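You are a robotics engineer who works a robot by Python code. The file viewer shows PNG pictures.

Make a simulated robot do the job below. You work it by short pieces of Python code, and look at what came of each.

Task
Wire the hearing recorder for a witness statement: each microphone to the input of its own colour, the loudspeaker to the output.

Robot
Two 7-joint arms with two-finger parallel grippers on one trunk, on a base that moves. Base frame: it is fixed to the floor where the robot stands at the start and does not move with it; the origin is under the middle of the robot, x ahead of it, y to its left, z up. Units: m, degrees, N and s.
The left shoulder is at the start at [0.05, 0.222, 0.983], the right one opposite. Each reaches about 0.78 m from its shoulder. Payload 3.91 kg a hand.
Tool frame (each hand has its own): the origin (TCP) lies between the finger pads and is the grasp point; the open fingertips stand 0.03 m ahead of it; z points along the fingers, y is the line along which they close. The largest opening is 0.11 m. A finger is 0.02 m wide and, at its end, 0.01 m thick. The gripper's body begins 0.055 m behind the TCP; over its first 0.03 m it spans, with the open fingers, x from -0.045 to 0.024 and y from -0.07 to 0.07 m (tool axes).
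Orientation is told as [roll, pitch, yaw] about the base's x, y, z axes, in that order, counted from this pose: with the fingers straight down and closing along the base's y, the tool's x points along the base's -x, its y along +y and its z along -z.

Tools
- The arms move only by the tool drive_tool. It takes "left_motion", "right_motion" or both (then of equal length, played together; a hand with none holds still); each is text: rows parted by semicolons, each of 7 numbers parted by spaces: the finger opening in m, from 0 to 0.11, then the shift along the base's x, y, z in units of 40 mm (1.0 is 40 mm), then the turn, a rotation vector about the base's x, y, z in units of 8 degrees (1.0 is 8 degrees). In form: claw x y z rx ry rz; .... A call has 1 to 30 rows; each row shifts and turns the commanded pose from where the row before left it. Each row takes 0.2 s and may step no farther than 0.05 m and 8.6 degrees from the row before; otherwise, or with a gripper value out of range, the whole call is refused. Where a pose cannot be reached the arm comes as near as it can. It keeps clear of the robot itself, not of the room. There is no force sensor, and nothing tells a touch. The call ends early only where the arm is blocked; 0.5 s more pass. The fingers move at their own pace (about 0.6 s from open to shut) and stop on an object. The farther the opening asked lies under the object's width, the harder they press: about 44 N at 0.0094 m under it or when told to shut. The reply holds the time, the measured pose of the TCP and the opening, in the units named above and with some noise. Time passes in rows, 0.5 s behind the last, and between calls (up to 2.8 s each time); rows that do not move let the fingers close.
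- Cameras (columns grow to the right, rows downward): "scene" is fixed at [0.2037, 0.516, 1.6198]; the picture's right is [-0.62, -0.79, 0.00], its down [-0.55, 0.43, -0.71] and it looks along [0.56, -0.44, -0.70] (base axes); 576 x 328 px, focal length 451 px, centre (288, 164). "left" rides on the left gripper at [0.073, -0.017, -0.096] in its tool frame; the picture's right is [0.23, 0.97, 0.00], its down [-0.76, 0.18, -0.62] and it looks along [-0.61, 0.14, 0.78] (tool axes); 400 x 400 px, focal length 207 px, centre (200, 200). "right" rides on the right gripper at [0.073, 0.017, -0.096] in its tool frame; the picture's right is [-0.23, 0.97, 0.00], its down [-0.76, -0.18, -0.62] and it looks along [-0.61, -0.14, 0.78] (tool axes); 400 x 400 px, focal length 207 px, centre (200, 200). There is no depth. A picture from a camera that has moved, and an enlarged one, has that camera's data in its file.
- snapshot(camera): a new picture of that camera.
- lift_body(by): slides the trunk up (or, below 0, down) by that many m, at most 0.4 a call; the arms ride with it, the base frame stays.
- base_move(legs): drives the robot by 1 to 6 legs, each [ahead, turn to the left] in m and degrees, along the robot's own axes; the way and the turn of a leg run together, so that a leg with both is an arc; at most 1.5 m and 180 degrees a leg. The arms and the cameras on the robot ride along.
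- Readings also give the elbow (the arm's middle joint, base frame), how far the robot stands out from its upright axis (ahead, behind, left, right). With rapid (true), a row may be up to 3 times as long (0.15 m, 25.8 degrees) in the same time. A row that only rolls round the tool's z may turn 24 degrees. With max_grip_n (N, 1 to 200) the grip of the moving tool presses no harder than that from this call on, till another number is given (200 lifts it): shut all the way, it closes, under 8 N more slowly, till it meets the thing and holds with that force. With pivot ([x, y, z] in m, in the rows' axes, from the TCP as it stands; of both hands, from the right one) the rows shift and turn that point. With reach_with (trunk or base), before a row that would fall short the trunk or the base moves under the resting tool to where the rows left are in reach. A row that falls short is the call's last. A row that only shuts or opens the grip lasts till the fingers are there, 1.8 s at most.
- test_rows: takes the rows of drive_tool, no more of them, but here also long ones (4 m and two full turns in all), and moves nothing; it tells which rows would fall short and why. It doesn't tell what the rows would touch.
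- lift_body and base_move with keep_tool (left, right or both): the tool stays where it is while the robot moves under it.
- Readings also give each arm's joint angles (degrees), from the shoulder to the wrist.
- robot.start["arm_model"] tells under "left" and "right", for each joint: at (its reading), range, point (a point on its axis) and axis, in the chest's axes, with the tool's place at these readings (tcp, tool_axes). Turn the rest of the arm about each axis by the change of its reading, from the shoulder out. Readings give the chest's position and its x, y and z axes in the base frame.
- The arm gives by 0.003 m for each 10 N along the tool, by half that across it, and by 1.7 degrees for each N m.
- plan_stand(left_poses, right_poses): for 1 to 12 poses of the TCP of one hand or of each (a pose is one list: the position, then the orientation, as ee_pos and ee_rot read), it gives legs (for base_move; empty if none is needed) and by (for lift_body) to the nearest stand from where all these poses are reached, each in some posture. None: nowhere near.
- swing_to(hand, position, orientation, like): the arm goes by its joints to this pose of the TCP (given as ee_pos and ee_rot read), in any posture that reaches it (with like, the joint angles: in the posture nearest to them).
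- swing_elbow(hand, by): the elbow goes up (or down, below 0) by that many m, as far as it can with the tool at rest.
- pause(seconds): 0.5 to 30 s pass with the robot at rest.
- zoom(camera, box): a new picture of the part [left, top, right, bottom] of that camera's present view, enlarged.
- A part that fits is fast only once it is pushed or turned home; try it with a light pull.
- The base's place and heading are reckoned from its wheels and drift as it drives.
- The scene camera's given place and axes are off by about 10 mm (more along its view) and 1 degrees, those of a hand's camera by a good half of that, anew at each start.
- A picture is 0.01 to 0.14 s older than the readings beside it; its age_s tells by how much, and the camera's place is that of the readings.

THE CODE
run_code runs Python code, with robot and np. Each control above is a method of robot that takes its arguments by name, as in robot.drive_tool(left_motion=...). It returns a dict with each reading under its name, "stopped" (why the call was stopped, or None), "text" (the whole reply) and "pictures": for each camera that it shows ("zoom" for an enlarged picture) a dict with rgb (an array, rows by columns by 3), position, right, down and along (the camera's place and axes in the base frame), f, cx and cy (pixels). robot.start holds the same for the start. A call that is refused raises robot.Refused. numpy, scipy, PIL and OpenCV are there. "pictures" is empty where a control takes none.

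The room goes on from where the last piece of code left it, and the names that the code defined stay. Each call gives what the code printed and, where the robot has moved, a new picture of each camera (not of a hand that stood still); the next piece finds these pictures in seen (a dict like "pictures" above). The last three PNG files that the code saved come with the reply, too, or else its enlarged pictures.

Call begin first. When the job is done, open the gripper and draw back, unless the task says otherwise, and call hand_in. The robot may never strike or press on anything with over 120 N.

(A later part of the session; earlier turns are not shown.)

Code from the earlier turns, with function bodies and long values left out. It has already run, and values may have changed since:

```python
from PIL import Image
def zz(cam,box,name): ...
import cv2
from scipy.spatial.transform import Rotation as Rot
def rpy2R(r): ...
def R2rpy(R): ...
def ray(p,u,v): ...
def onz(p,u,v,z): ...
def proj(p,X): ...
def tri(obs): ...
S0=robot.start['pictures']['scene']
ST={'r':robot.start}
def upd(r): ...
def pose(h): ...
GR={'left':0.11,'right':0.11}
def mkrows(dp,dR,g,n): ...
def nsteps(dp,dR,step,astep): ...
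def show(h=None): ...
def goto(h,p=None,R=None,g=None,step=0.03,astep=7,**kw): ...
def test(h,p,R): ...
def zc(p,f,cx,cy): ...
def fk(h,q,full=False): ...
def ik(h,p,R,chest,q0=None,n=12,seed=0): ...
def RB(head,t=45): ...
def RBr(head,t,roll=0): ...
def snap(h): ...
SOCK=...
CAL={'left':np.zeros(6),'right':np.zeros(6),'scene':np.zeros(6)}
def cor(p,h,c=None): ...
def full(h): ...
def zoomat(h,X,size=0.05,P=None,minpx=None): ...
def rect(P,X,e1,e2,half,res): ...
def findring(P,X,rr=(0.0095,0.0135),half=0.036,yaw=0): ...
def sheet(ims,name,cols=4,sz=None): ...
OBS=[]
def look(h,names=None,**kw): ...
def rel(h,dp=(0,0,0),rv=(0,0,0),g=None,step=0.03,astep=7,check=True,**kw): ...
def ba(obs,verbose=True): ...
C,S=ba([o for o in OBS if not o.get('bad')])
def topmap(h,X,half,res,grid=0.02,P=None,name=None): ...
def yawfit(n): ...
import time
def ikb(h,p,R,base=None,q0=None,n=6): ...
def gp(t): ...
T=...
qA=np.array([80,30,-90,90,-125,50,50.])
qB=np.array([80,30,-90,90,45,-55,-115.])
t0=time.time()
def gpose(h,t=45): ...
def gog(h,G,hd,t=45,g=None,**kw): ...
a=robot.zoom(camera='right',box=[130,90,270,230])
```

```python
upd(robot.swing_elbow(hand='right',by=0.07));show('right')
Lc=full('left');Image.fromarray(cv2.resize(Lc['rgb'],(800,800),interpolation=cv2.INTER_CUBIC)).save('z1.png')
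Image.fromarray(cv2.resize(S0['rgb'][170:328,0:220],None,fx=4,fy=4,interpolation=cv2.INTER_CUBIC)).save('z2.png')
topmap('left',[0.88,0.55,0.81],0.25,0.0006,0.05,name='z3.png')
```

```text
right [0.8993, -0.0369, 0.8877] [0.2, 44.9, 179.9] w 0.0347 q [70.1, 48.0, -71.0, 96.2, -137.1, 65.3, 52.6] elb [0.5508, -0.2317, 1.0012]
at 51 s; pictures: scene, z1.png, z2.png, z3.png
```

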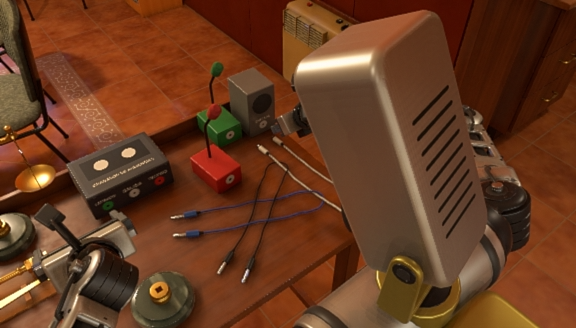

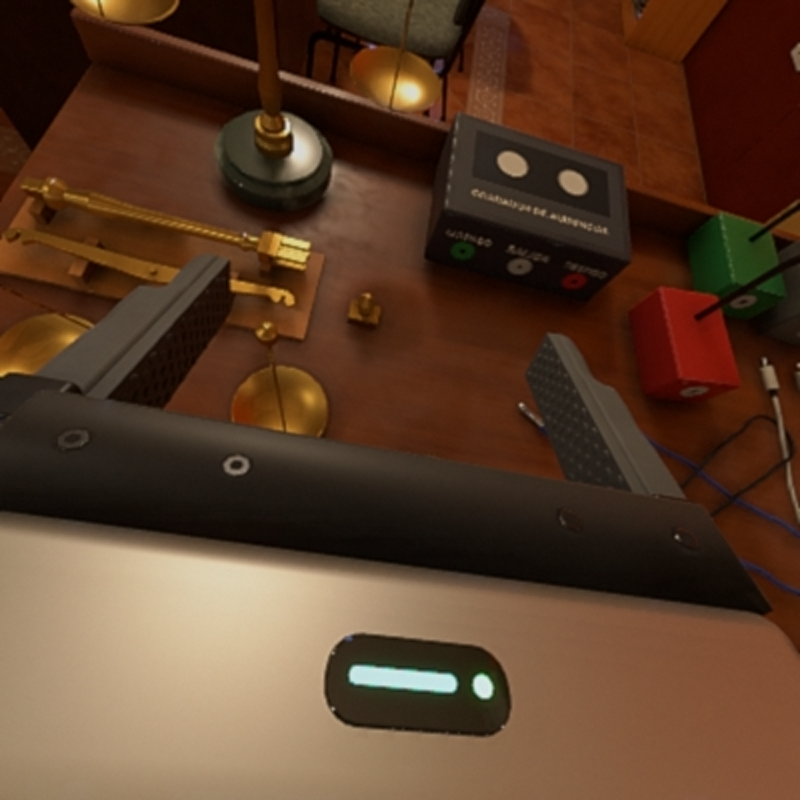

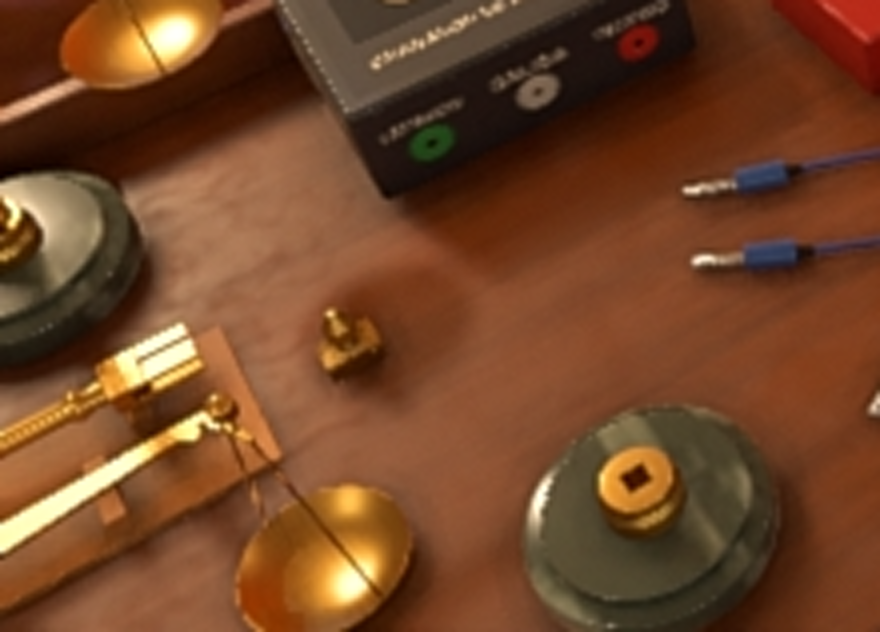

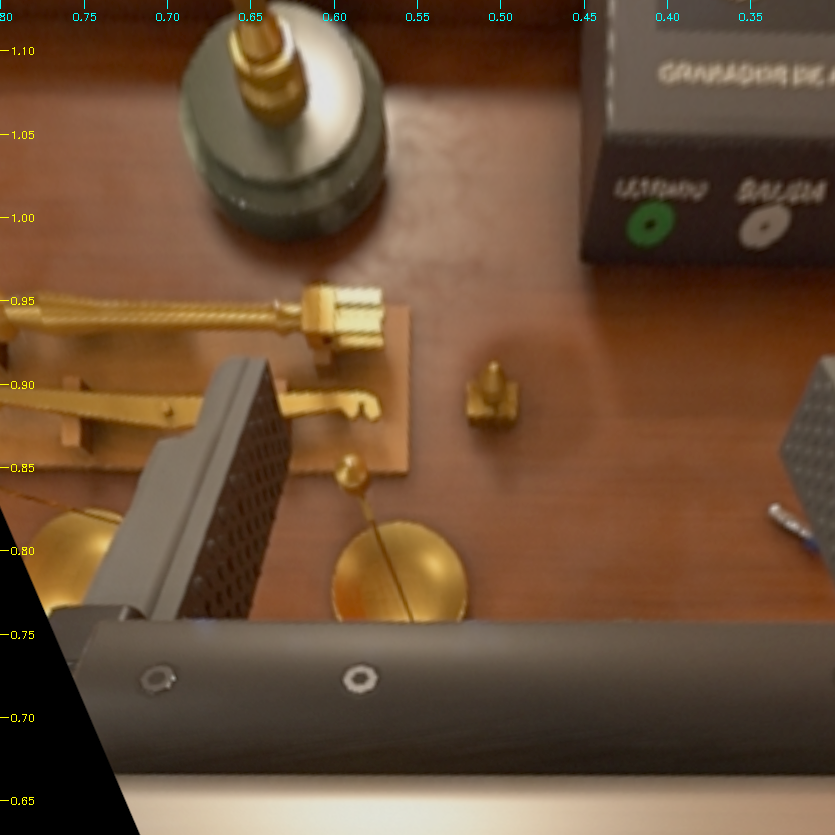

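```python
Sc=cor(S0,'scene')
print('knob',tri([(Lc,266/2,332/2),(Sc,221/4,170+406/4)]))
print('weight',tri([(Lc,366/2,297/2),(Sc,333/4,170+315/4)]))
print('pan hanging',tri([(Lc,394/2,79/2),(Sc,141/4,170+28/4)]))
print('stand top',onz(Sc,637/4,170+478/4,0.85))
CT={'left':np.array([0.073,-0.017,-0.096]),'right':np.array([0.073,0.017,-0.096])}
for cam,hd,t in [([0.87,0.38,1.01],-68,75),([0.85,0.36,1.03],-65,72),([0.82,0.33,1.03],-60,72)]:
    R=RB(hd,t);p=np.array(cam)-R@CT['left'];print(p,p-0.19*R[:,2],ikb('left',p,R,q0=qB));test('left',p,R)
```

```text
knob (array([0.7762, 0.5607, 0.9474]), [array([0.5, 0.4]), array([-0.5,  0. ])])
weight (array([0.8913, 0.5058, 0.8352]), [array([0.6, 0. ]), array([-0.5,  0.4])])
pan hanging (array([1.0636, 0.5187, 0.9199]), [array([0.6, 0.2]), array([-0.5,  0.2])])
stand top [0.6967 0.4262 0.85  ]
[0.8819 0.3052 0.9146] [0.8131 0.4753 0.9638] [(np.float64(0.002750530023379592), array([ 66.7727,  41.3426, -71.5666,  75.3835, -39.0984,  39.0425, -73.9273]), array([0.5561, 0.6059, 0.979 ]))]
every row is in reach
[0.8636 0.2905 0.9309] [0.7873 0.4543 0.9896] [(np.float64(0.0028150615044420344), array([ 70.4726,  44.7312, -75.329 ,  85.9555, -49.5953,  31.3178, -58.4727]), array([0.5504, 0.6192, 0.9958]))]
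every row is in reach
[0.8396 0.262  0.9309] [0.7493 0.4185 0.9896] [(np.float64(0.003615511352275259), array([ 67.7847,  45.4559, -74.2119,  97.2501, -76.0267,  22.4754, -30.9524]), array([0.5445, 0.622 , 0.9872]))]
every row is in reach
at 51 s; pictures: scene
```

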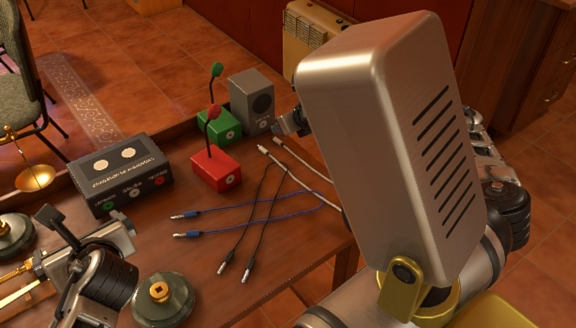

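```python
goto('left',[0.78,0.32,1.05],RB(-60,66));show('left')
R=RB(-63,72);goto('left',np.array([0.84,0.345,1.04])-R@CT['left'],R);show('left')
upd(robot.pause(seconds=1.0))
look('left',['spk','gmic','rmic'])
Z=zoomat('left',[0.95,-0.03,0.825],0.12);Image.fromarray(Z['rgb']).save('z1.png')
```

```text
Traceback (most recent call last):
  File "code25", line 2, in <module>
    goto('left',[0.78,0.32,1.05],RB(-60,66));show('left')
    ~~~~^^^^^^^^^^^^^^^^^^^^^^^^^^^^^^^^^^^^
  File "code5", line 37, in goto
    return rel(h,np.array(p)-p0,rv,g,step,astep,**kw)
  File "code18", line 12, in rel
    if 'every row is in reach' not in t: raise RuntimeError(t)
                                         ^^^^^^^^^^^^^^^^^^^^^
RuntimeError: left hand would fall short: row 8, 9 (row 8: joint 7 at its end (1 is at the shoulder); short by 0.012 m and 5.0 degrees; another posture of the arm reaches the last pose; with reach_with the robot looks for a place from which the rows are in reach)
at 51 s; pictures: scene
```

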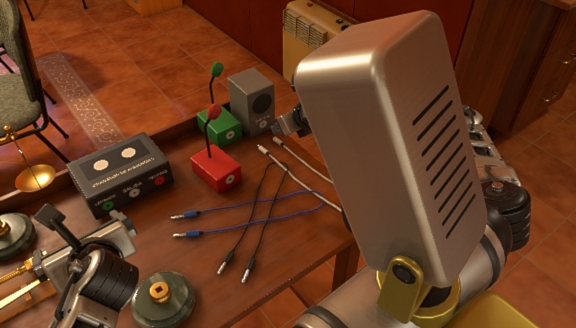

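```python
def W(x):
    ch=np.array(ST['r']['chest position']);A=np.array(ST['r']['chest axes']).T;return A@x+ch
def simswing(h,q1):
    q0=np.array(ST['r'][h+'_joint angles'])
    for s in np.linspace(0,1,7):
        T,Rt,pts=fk(h,q0+s*(q1-q0),True);print('tcp',W(T).round(2),'cam',W(T+Rt@CT[h]).round(2),'wrist',W(pts[5]).round(2),'elb',W(pts[3]).round(2))
R=RB(-63,72);p=np.array([0.80,0.33,1.06])
s=ikb('left',p,R,q0=np.array([80,45,-80,100,-60,30,-50.]));print(s)
simswing('left',s[0][1])
```

```text
[(np.float64(0.0023324685080545852), array([ 72.7049,  57.1554, -57.5626, 104.8786, -66.4334,  42.0638, -28.0856]), array([0.5068, 0.6638, 1.0243]))]
tcp [0.72 0.5  1.05] cam [0.67 0.52 1.16] wrist [0.56 0.5  1.15] elb [0.37 0.72 1.09]
tcp [0.77 0.47 1.13] cam [0.69 0.51 1.21] wrist [0.58 0.5  1.15] elb [0.39 0.71 1.1 ]
tcp [0.78 0.43 1.18] cam [0.7  0.49 1.24] wrist [0.61 0.5  1.16] elb [0.42 0.71 1.1 ]
tcp [0.78 0.37 1.2 ] cam [0.71 0.46 1.25] wrist [0.64 0.49 1.16] elb [0.45 0.7  1.1 ]
tcp [0.77 0.33 1.18] cam [0.72 0.43 1.24] wrist [0.67 0.49 1.15] elb [0.47 0.69 1.08]
tcp [0.78 0.32 1.13] cam [0.75 0.41 1.21] wrist [0.69 0.49 1.14] elb [0.49 0.68 1.06]
tcp [0.8  0.33 1.06] cam [0.78 0.4  1.16] wrist [0.72 0.49 1.12] elb [0.51 0.66 1.02]
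at 51 s; pictures: none, as the robot has not moved
```

```python
upd(robot.swing_to(hand='left',position=list(p),orientation=list(R2rpy(R)),like=list(s[0][1])));show('left')
goto('left',np.array([0.84,0.345,1.04])-R@CT['left'],R);show('left')
upd(robot.pause(seconds=1.0))
look('left',['spk','gmic'])
Z=zoomat('left',[0.95,-0.03,0.825],0.12);Image.fromarray(Z['rgb']).save('z1.png')
```

```text
left [0.801, 0.3297, 1.0604] [0.1, 72.2, 116.8] w 0.1098 q [81.9, 59.7, -69.6, 104.6, -58.3, 37.5, -33.0] elb [0.5002, 0.6689, 1.0491]
left [0.8548, 0.2748, 0.9394] [-0.3, 72.2, 117.1] w 0.1098 q [68.7, 44.8, -72.1, 91.3, -62.0, 28.4, -45.6] elb [0.5475, 0.6156, 0.9892]
89 left spk [ 0.988  -0.0269  0.8344] r 0.0125 ok 0.94 rms 0.00005 sc 3.6
90 left gmic [1.0065 0.0678 0.8349] r 0.0099 ok 0.68 rms 0.00068 sc 2.6
at 57 s; pictures: scene, left, z1.png
```

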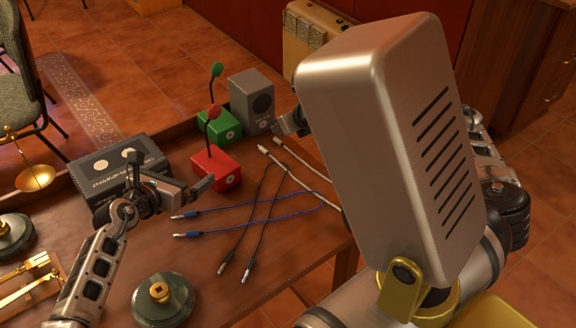

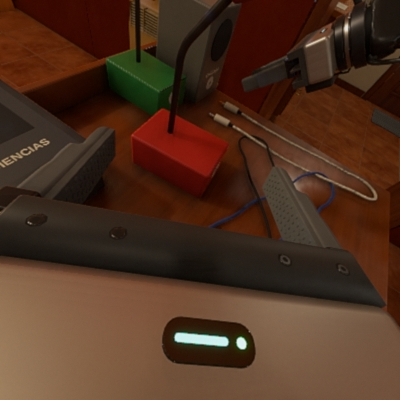

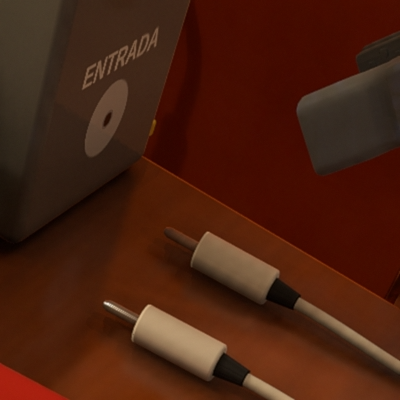

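```python
OBS[90]['bad']=True
def big(Z,k=2,gam=0.65,marks=(),grid=True):
    im=cv2.resize((255*(Z['rgb']/255.)**gam).astype('u1'),None,fx=k,fy=k,interpolation=cv2.INTER_CUBIC)
    for X in marks:
        u,v=proj(Z,X)*k-0.5;cv2.drawMarker(im,(int(round(u)),int(round(v))),(0,255,255),0,9)
    return im
def two(X,size=0.06,marks=(),name='z1.png',cams=('right','left'),gam=0.65):
    Zs=[zoomat(h,X,size) for h in cams]
    sheet([big(Z,2,gam,marks) for Z in Zs],name);return Zs
Zr,Zl=two([0.937,-0.037,0.812])
print(pose('right'))
```

```text
(array([ 0.8994, -0.0366,  0.8873]), array([[ 0.7071, -0.0007,  0.7071],
       [ 0.0012, -1.    , -0.0023],
       [ 0.7071,  0.0025, -0.7071]]))
at 57 s; pictures: z1.png
```

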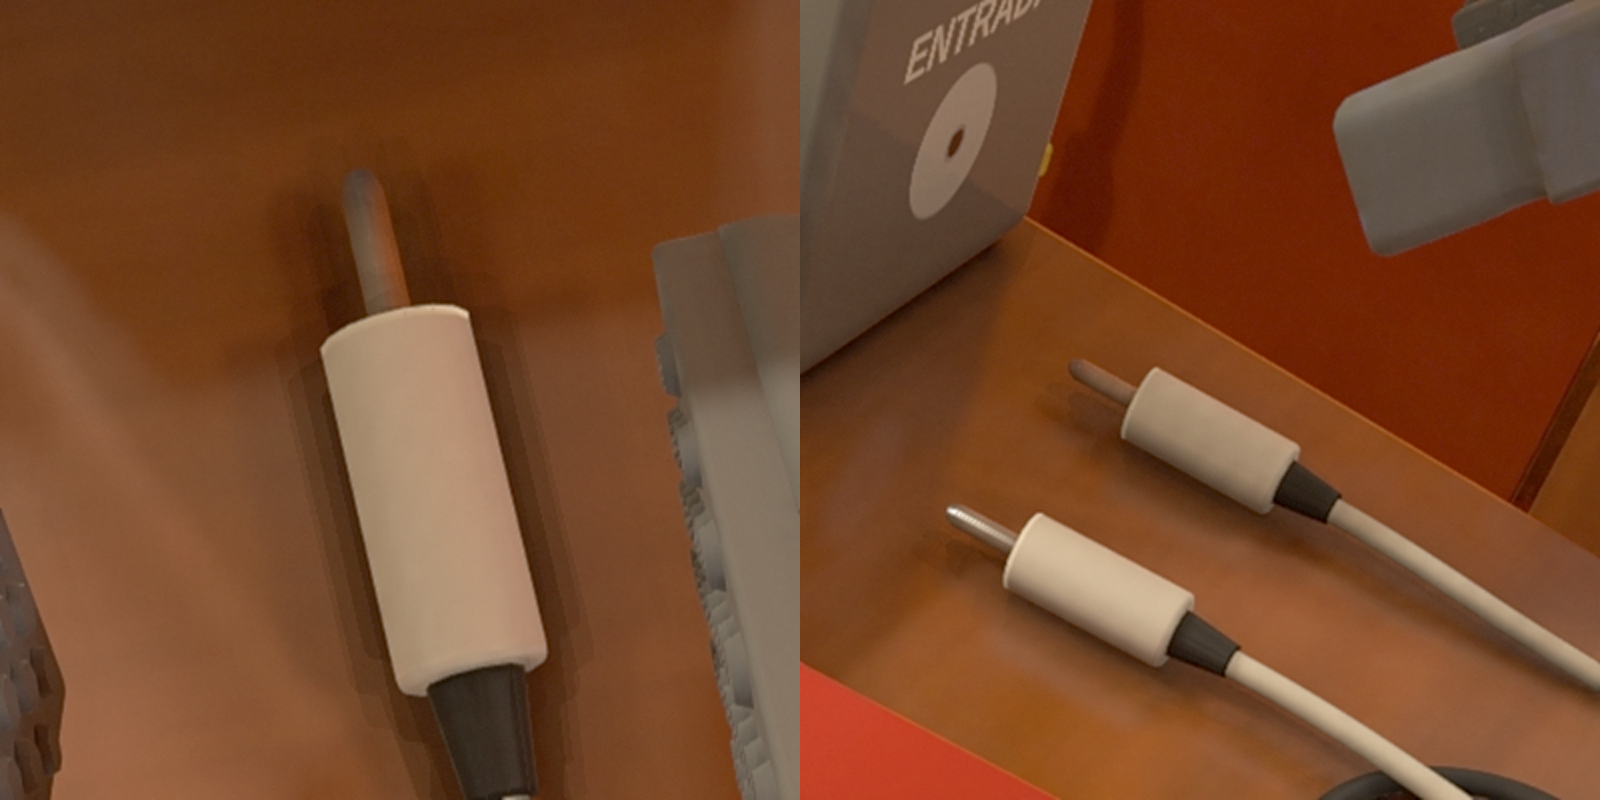

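```python
def t2(a,b): return tri([(Zr,a[0]/2,a[1]/2),(Zl,(b[0]-800)/2,b[1]/2)])
print('tip',t2((358,170),(1069,367)))
print('bfront',t2((395,329),(1139,402)))
print('brear',t2((474,672),(1284,480)))
look('right',['spk']);look('left',['spk'],yaw=-3)
print('spk',tri([(cor(o['P'],o['h']),*o['uv']) for o in OBS[-2:]]))
p,R=pose('right')
w=ST['r']['right_width']
for sx in (1,-1):
  for yy in (w/2,w/2+0.01):
    X=p+R@np.array([sx*0.01,-yy,0.03]);print(sx,yy,X,proj(Zl,X)*2+[800,0])
print(proj(Zr,p+R@np.array([0.01,w/2,0.03]))*2)
print('spk corner',onz(Zl,(1025-800)/2,217/2,0.806))
Z=zoomat('left',p+R@np.array([0,-w/2,0.0]),0.1)
pts=[p+R@np.array([sx*0.01,-w/2-yy,zz_]) for sx in(1,-1) for yy in (0,0.01) for zz_ in (0.03,0)]
Z2=zoomat('right',p+R@np.array([0,0,0.02]),0.07)
sheet([big(Z,2,0.65,pts),big(Z2,2,0.65,[p+R@np.array([sx*0.01,sy*(w/2+yy),0.03]) for sx in(1,-1) for sy in (1,-1) for yy in (0,0.01)])],'z1.png')
```

```text
tip (array([ 0.9594, -0.0358,  0.8056]), [array([-1.5, -5.5]), array([1.8, 2. ])])
bfront (array([ 0.9457, -0.0365,  0.8061]), [array([-1.7, -5.9]), array([2., 2.])])
brear (array([ 0.9172, -0.038 ,  0.8063]), [array([-1.9, -6.2]), array([2.4, 1.8])])
91 right spk [ 0.988  -0.0301  0.8315] r 0.0122 ok 1.00 rms 0.00002 sc 6.0
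92 left spk [ 0.9882 -0.0273  0.8342] r 0.0118 ok 0.92 rms 0.00004 sc 4.5
spk (array([ 0.9885, -0.0301,  0.8323]), [array([-1.5, -5.3]), array([1.5, 2.5])])
1 0.01735 [ 0.9277 -0.0193  0.8731] [1349.6128   95.532 ]
1 0.02735 [ 0.9277 -0.0093  0.8731] [1321.596   118.9515]
-1 0.01735 [ 0.9136 -0.0193  0.859 ] [1393.2413  237.2499]
-1 0.02735 [ 0.9136 -0.0093  0.8589] [1366.6782  262.2084]
[611.7075 186.9924]
spk corner [ 0.9882 -0.0696  0.806 ]
at 57 s; pictures: z1.png
```

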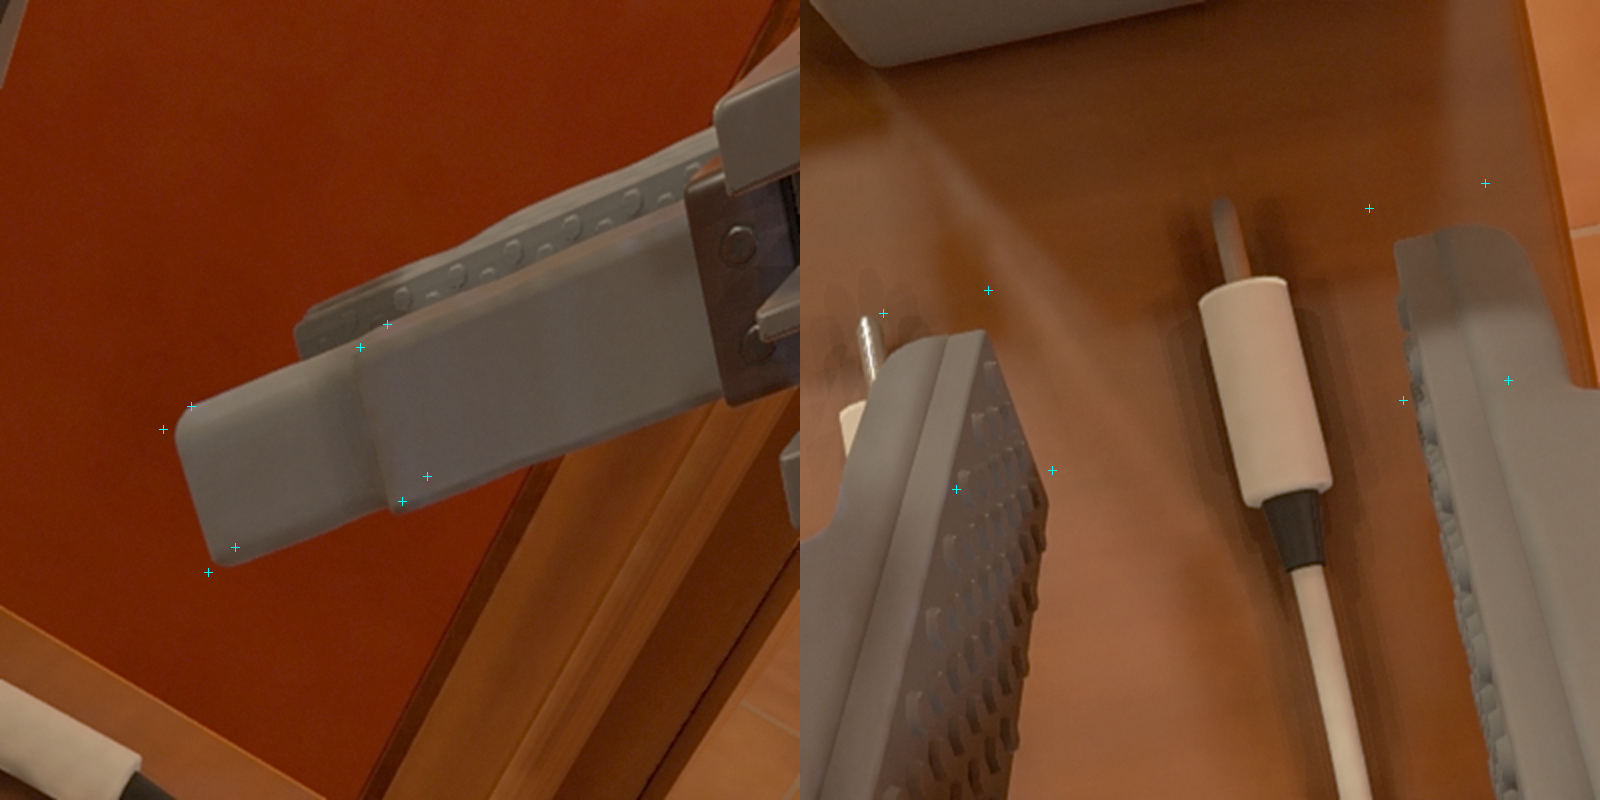

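```python
def fine(h,G,R,t=45,tol=0.0004,it=3,**kw):
    for i in range(it):
        p,Rc=pose(h);tp=np.array(G)-R@gp(t)
        e=tp-p;a=Rot.from_matrix(R@Rc.T).magnitude()
        if np.linalg.norm(e)<tol and a<np.radians(0.3):break
        goto(h,tp,R,step=0.01,astep=4,**kw)
    print('G',gpose(h,t)[0],ST['r'][h+'_ee_rot'])
G=np.array([0.9262,-0.0372,0.8061]);R=RB(3,45)
gog('right',G+[0,0,0.015],3,g=0.03,step=0.015);fine('right',G+[0,0,0.015],R)
fine('right',G+[0,0,0.003],R)
Zr,Zl=two([0.937,-0.037,0.812])
```

```text
G [ 0.9256 -0.0369  0.8223] [0.2, 44.9, -177.1]
G [ 0.9263 -0.0364  0.8097] [0.1, 45.0, -176.8]
at 62 s; pictures: scene, right, z1.png
```

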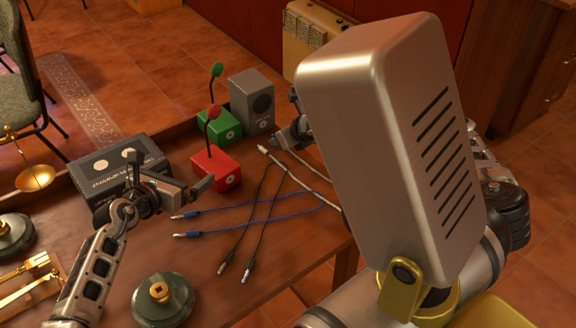

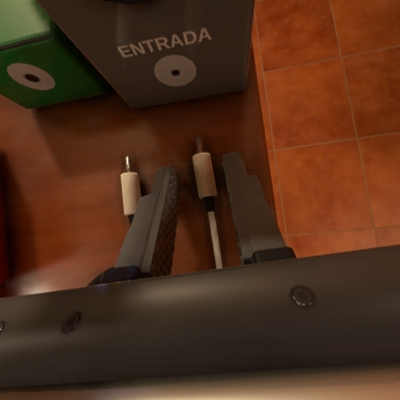

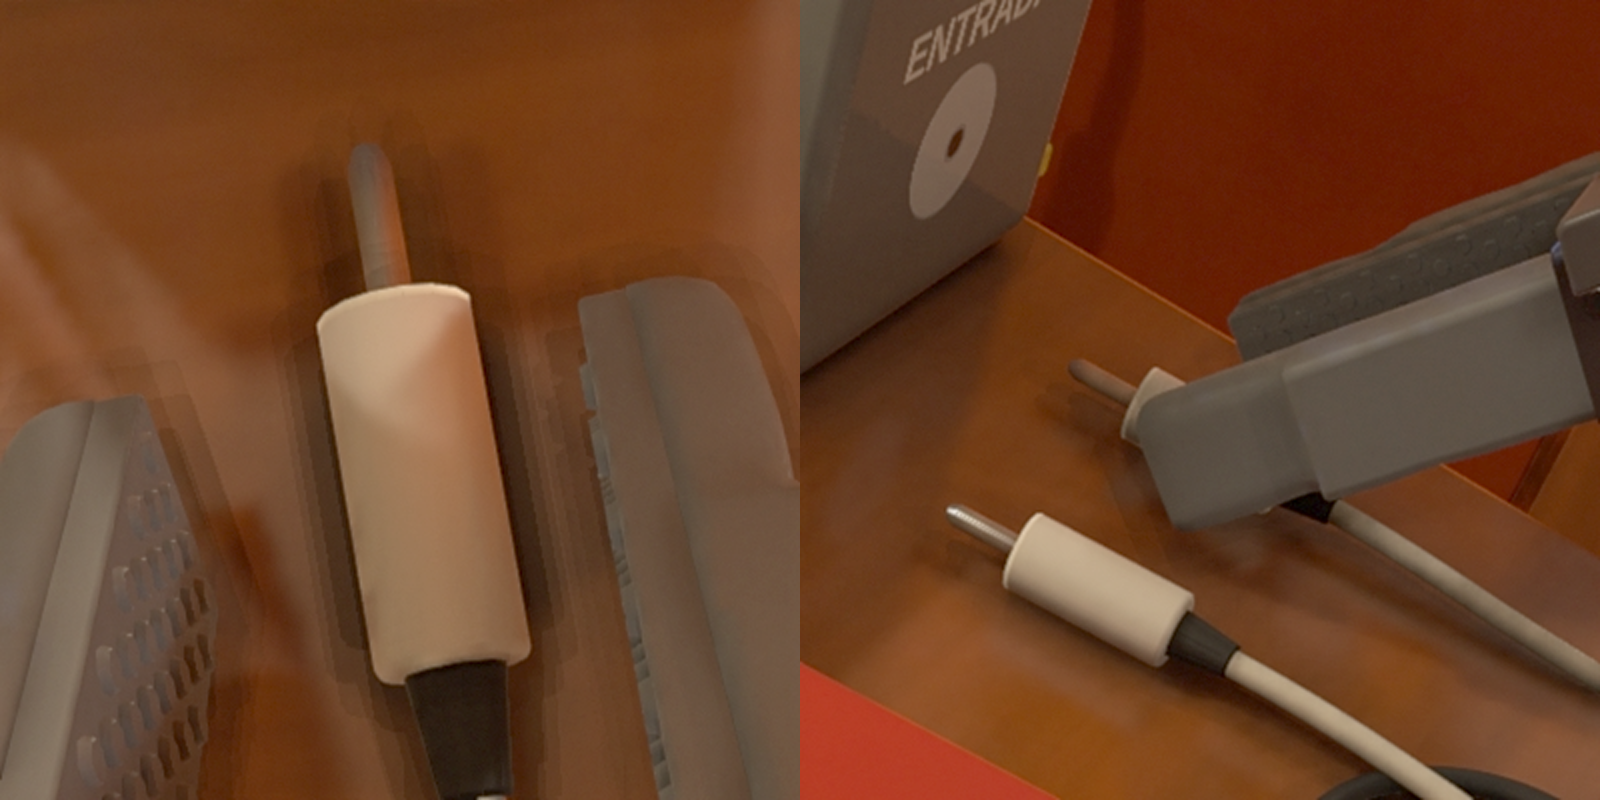

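```python
def small(h,dp,n=1,hold=0,g=None,rv=(0,0,0),**kw):
    if g is not None:GR[h]=g
    rows=mkrows(np.array(dp,float),Rot.from_rotvec(rv,degrees=True).as_matrix(),GR[h],n)+mkrows(np.zeros(3),np.eye(3),GR[h],1)*hold
    g0=gpose(h)[0]
    r=upd(robot.drive_tool(**{h+'_motion':';'.join(rows)},**kw))
    g1=gpose(h)[0];print('cmd',np.round(np.array(dp)*1000,1),'got',np.round((g1-g0)*1000,1),'G',g1,r[h+'_ee_rot'],'w',r[h+'_width'],'t',r['clock'])
    if 'short' in r['text'] or r['stopped']:print(r['text'])
    return r
small('right',[0,0,0]);small('right',[0,0,0],hold=3)
small('right',[0,0,-0.001]);small('right',[0,0,-0.001]);small('right',[0,-0.0005,0]);small('right',[0,0,0],hold=3)
```

```text
cmd [0 0 0] got [ 0.   0.1 -0.1] G [ 0.9263 -0.0363  0.8096] [0.1, 45.0, -176.8] w 0.0297 t 61.9
cmd [0 0 0] got [0.  0.1 0. ] G [ 0.9263 -0.0362  0.8096] [0.1, 45.0, -176.8] w 0.0297 t 62.8
cmd [ 0.  0. -1.] got [ 0.5 -0.4 -1.9] G [ 0.9268 -0.0366  0.8077] [0.1, 45.0, -176.8] w 0.0297 t 63.3
cmd [ 0.  0. -1.] got [-0.3  0.6 -0.7] G [ 0.9265 -0.036   0.807 ] [0.1, 45.0, -176.8] w 0.0297 t 63.8
cmd [ 0.  -0.5  0. ] got [ 0.   0.  -0.1] G [ 0.9265 -0.036   0.8069] [0.1, 45.0, -176.8] w 0.0297 t 64.1
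cmd [0 0 0] got [-0.1  0.   0.1] G [ 0.9264 -0.036   0.807 ] [0.1, 45.0, -176.8] w 0.0297 t 65.0
at 65 s; pictures: scene
```

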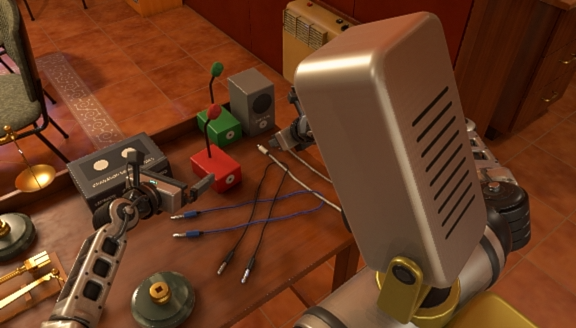

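```python
small('right',[0,-0.0005,-0.0007])
small('right',[0,0,0],g=0.0,hold=2)
Zr,Zl=two([0.937,-0.037,0.812],name='z1.png')
small('right',[0,0.003,0.026],n=4,hold=2)
Zr,Zl=two([0.962,-0.034,0.832],size=0.085,name='z2.png')
```

```text
cmd [ 0.  -0.5 -0.7] got [-0.7 -1.   0.8] G [ 0.9257 -0.037   0.8078] [0.1, 45.0, -176.8] w 0.0297 t 65.4
cmd [0 0 0] got [-0.1  0.1 -0.1] G [ 0.9256 -0.0368  0.8077] [0.2, 45.0, -177.3] w 0.0099 t 66.4
cmd [ 0.  3. 26.] got [ 0.2  2.8 24.9] G [ 0.9258 -0.034   0.8326] [0.2, 45.0, -177.3] w 0.0099 t 67.7
at 68 s; pictures: scene, right, z1.png, z2.png
```

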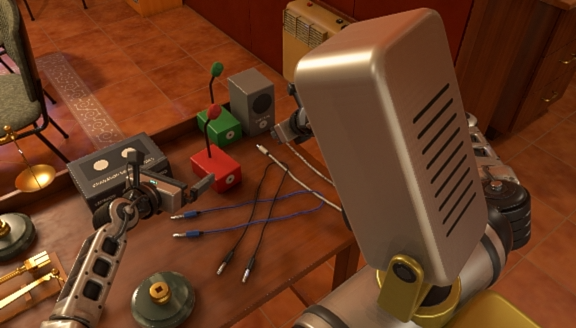

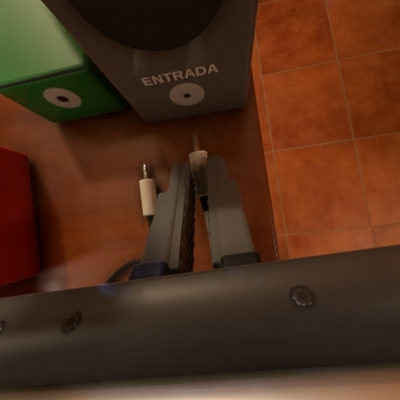

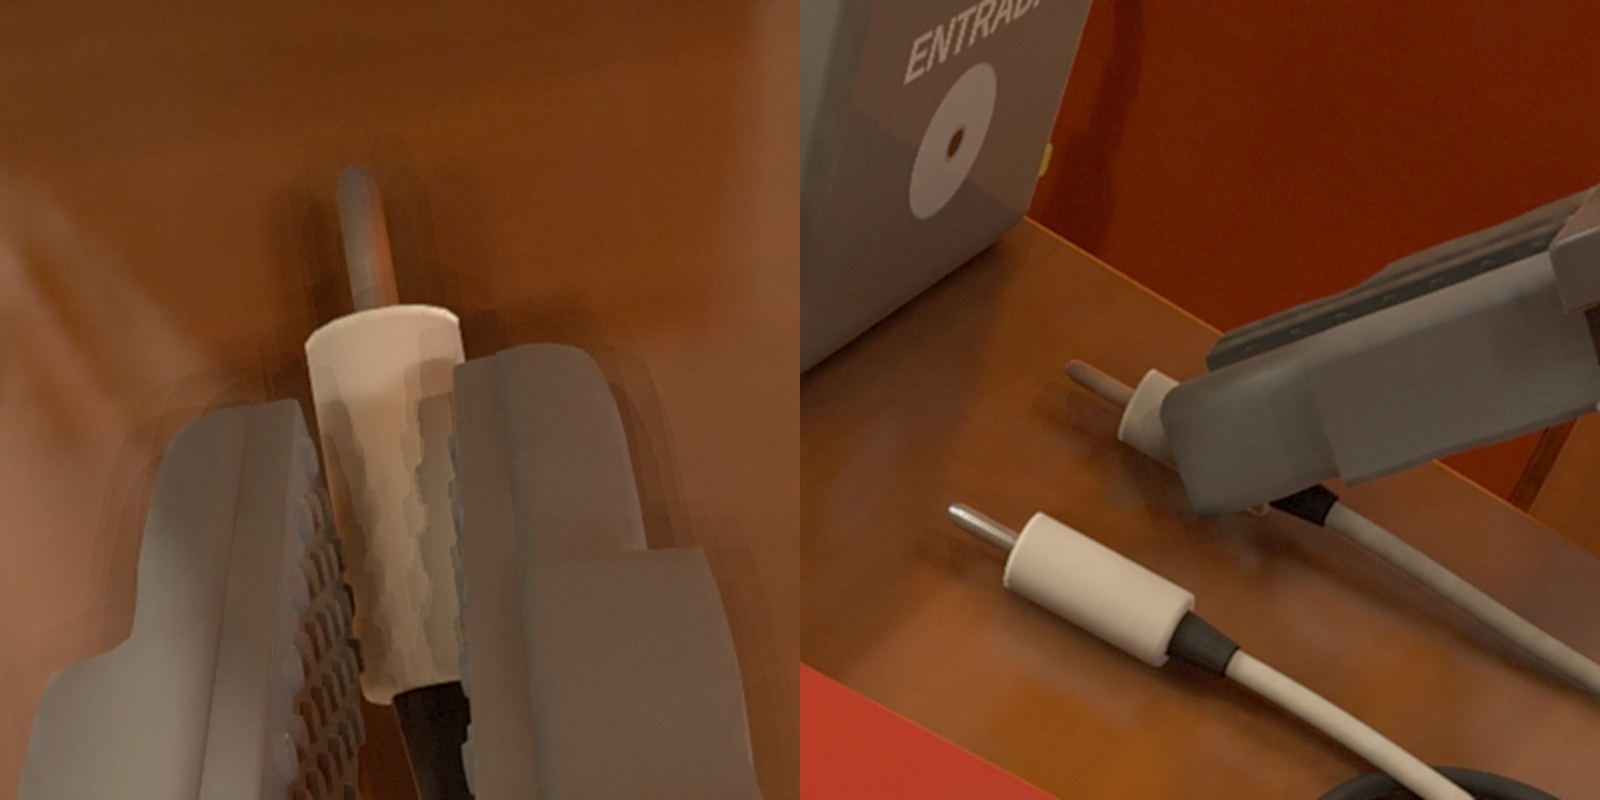

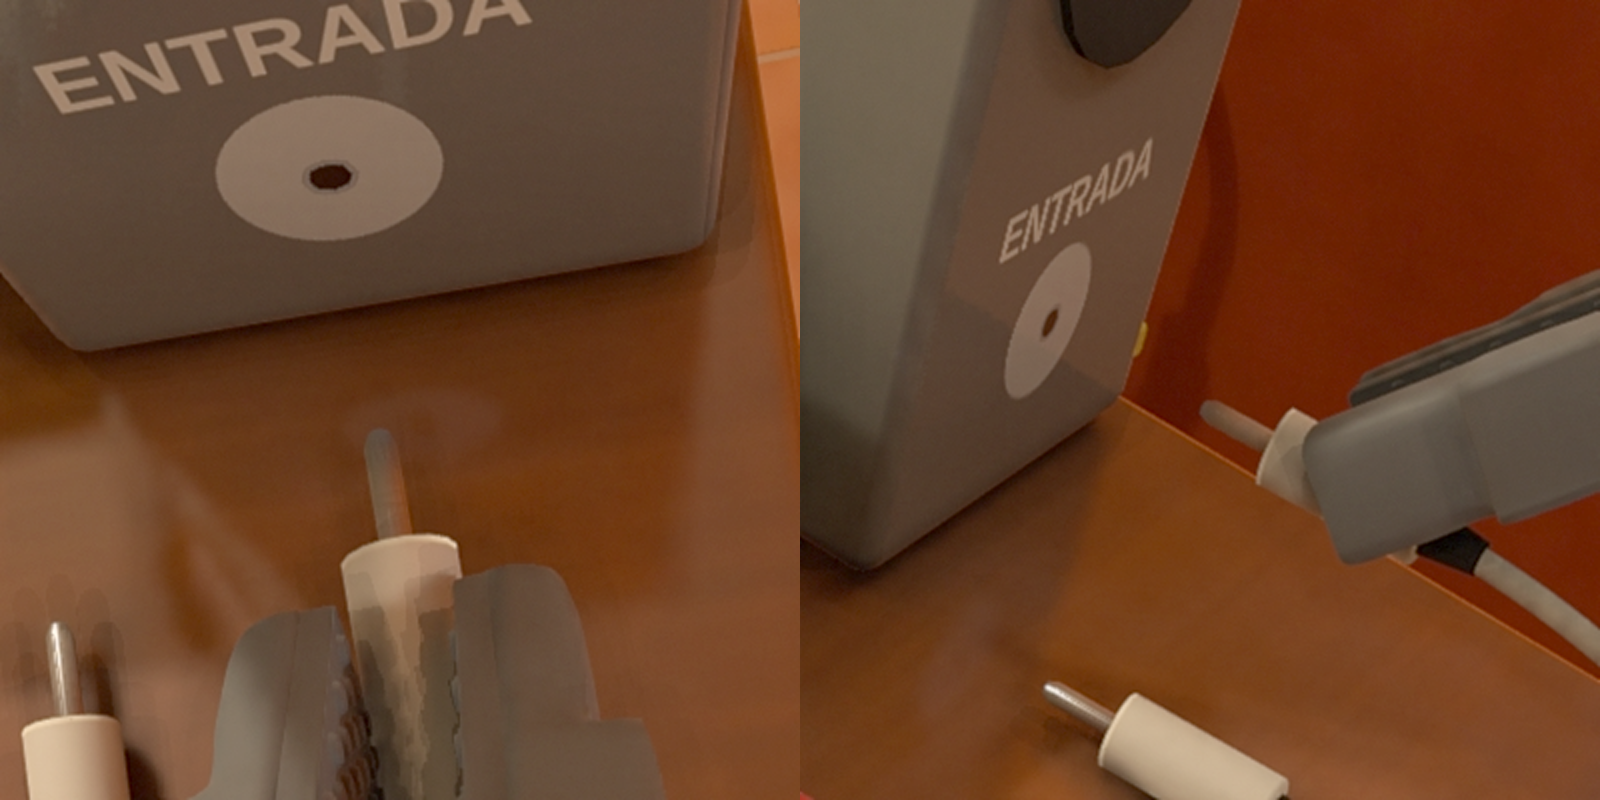

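```python
tip,e=t2((377,428),(1201,406));print('tip',tip,e)
bf,e=t2((400,562),(1278,447));print('bf',bf,e)
so,e=t2((330,176),(1050,322));print('sock',so,e)
def hdg(a,b): return np.degrees(np.arctan2(a[1]-b[1],a[0]-b[0]))
a=onz(Zr,85/2,351/2,0.80);b=onz(Zr,706/2,247/2,0.80);print(a,b,hdg(a,b)-90)
print('plug heading',hdg(tip,bf))
def onplane(P,u,v,X,n):
    o,d=ray(P,u,v);return o+d*((np.array(X)-o)@n)/(d@n)
n=np.array([-np.sin(np.radians(2.7)),np.cos(np.radians(2.7)),0])
a=onplane(Zl,(1201-800)/2,406/2,tip,n);b=onplane(Zl,(1482-800)/2,558/2,tip,n);print(a,b,'pitch',np.degrees(np.arctan2(a[2]-b[2],np.linalg.norm((a-b)[:2]))))
print(so-tip)
```

```text
tip [ 0.96   -0.0313  0.8324] [array([-0.6, -2.3]), array([1. , 1.2])]
bf [ 0.9454 -0.0319  0.8325] [array([-1. , -3.7]), array([1.7, 1.8])]
sock [ 0.9886 -0.0296  0.833 ] [array([-0.2, -1.1]), array([0.4, 0.6])]
[0.9933 0.0119 0.8   ] [ 0.9906 -0.0721  0.8   ] -1.8205202201487651
plug heading 2.609602041204136
[ 0.9604 -0.0312  0.8327] [ 0.9085 -0.0337  0.8326] pitch 0.009510578315534562
[0.0287 0.0017 0.0006]
at 68 s; pictures: none, as the robot has not moved
```

```python
def settip(h,X):
    p,R=pose(h);ST['tip']=R.T@(np.array(X)-p)
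def tipnow(h):
    p,R=pose(h);return p+R@ST['tip']
def tipgo(h,X,R=None,step=0.008,astep=3,**kw):
    if R is None:R=pose(h)[1]
    goto(h,np.array(X)-R@ST['tip'],R,step=step,astep=astep,**kw)
    print('tip',tipnow(h),ST['r'][h+'_ee_rot'],'w',ST['r'][h+'_width'])
def ax(hd): return np.array([np.cos(np.radians(hd)),np.sin(np.radians(hd)),0])
settip('right',tip);print(ST['tip'])
tipgo('right',so-0.004*ax(-1.8),RB(-1.8,45))
upd(robot.pause(seconds=0.5));print(tipnow('right'))
Zr,Zl=two(so-[0.006,0,0],size=0.04)
```

```text
[ 0.0182 -0.0012  0.0502]
tip [ 0.9853 -0.0289  0.8342] [0.1, 44.8, 178.4] w 0.0099
[ 0.9854 -0.0288  0.8339]
at 70 s; pictures: scene, right, z1.png
```

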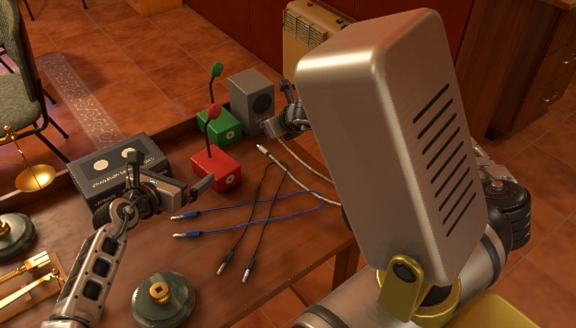

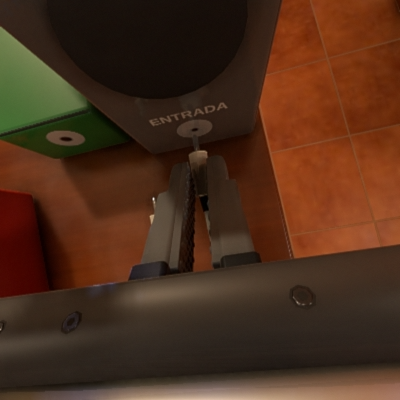

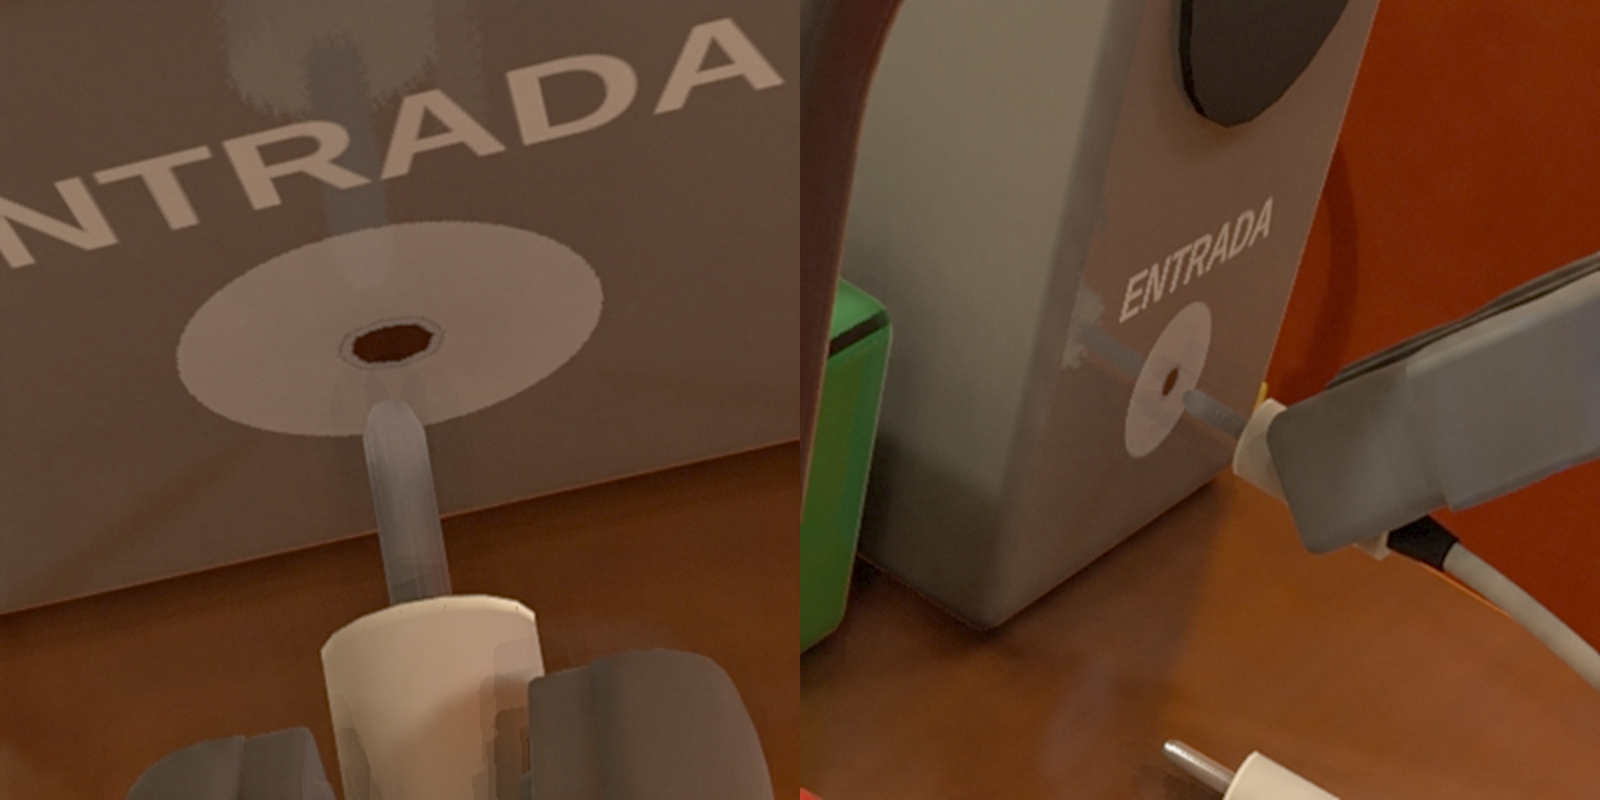

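```python
def off(tr,tl,sr,sl,hd):
    tip,e=t2(tr,tl);so,e2=t2(sr,sl);d=so-tip;a=ax(hd);l=np.array([-a[1],a[0],0])
    print('tip',tip,e,'sock',so,e2);print('ahead %.2f left %.2f up %.2f mm'%(d@a*1000,d@l*1000,d[2]*1000));return tip,so
tip,so=off((391,400),(1184,394),(391,342),(1170,381),-1.8)
```

```text
tip [ 0.9843 -0.0284  0.8326] [array([ -3.7, -10.1]), array([2.5, 2.9])] sock [ 0.9876 -0.0291  0.8329] [array([ -3.7, -10.2]), array([2.4, 3. ])]
ahead 3.25 left -0.59 up 0.30 mm
at 70 s; pictures: none, as the robot has not moved
```

```python
small('right',0.002*ax(-1.8)+[0,-0.0006,0.0002],n=2,hold=1)
Zr,Zl=two(so-[0.006,0,0],size=0.04)
```

```text
cmd [ 2.  -0.7  0.2] got [ 2.4 -1.9  0.5] G [ 0.9536 -0.0309  0.8347] [0.1, 44.8, 178.4] w 0.0099 t 70.7
at 71 s; pictures: scene, z1.png
```

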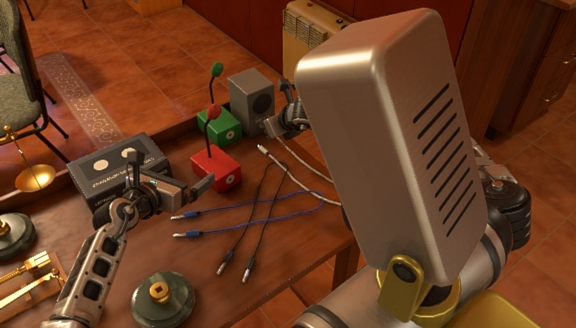

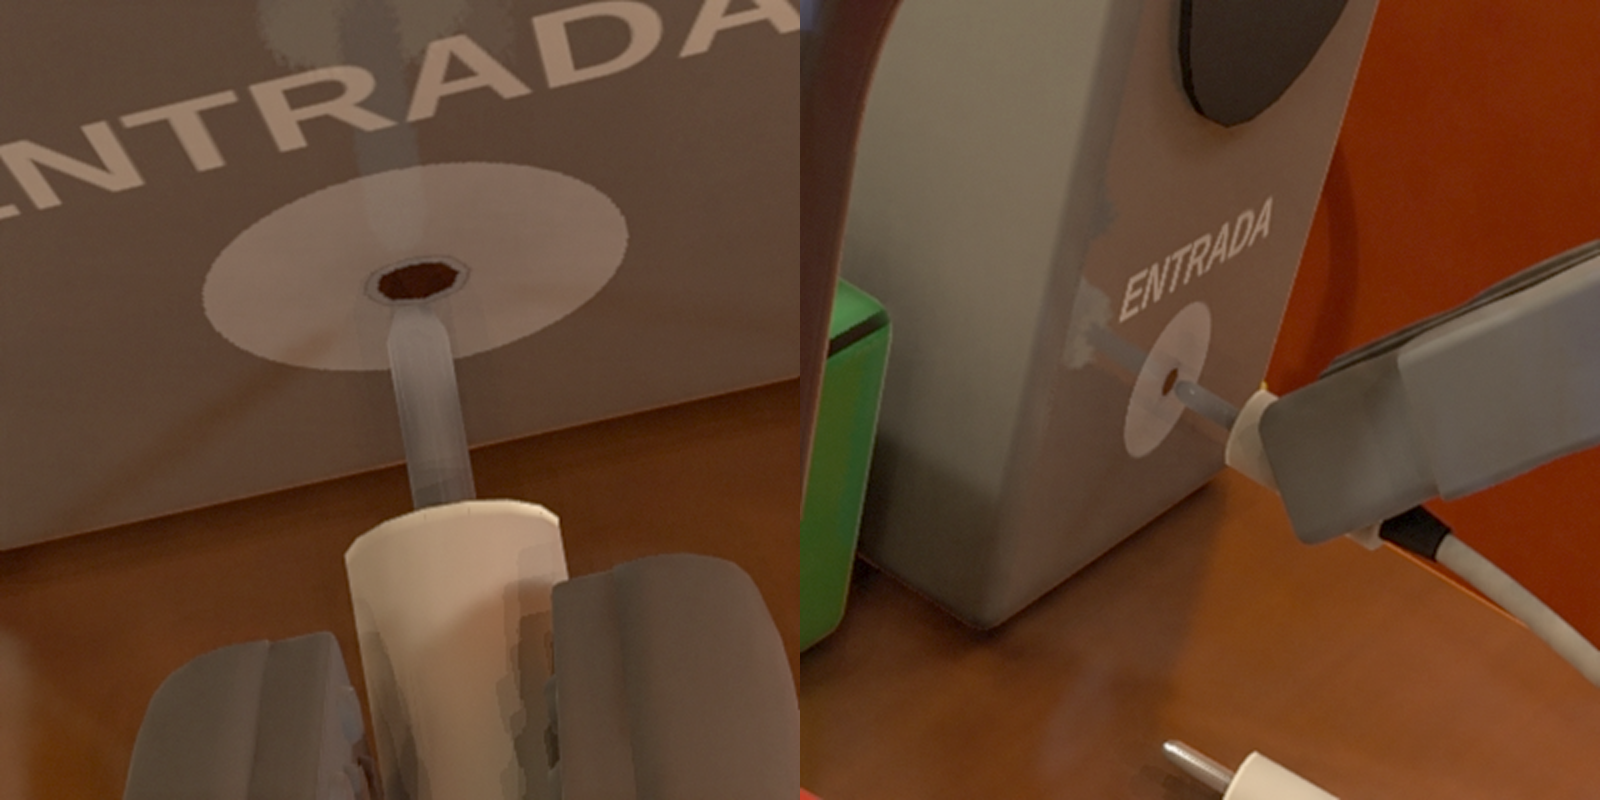

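```python
off((416,305),(1176,386),(417,281),(1170,381),-1.8)
small('right',0.006*ax(-1.8)+[0,-0.0002,0.0],n=4,hold=1)
Zr,Zl=two(so-[0.006,0,0],size=0.04)
```

```text
tip [ 0.9876 -0.0308  0.832 ] [array([-1.3, -3.5]), array([0.9, 1. ])] sock [ 0.989  -0.0311  0.8321] [array([-1.3, -3.5]), array([0.9, 1. ])]
ahead 1.38 left -0.29 up 0.04 mm
cmd [ 6.  -0.4  0. ] got [ 2.5  1.9 -1.2] G [ 0.9561 -0.029   0.8335] [0.1, 44.8, 178.4] w 0.0099 t 71.7
at 72 s; pictures: scene, right, z1.png
```

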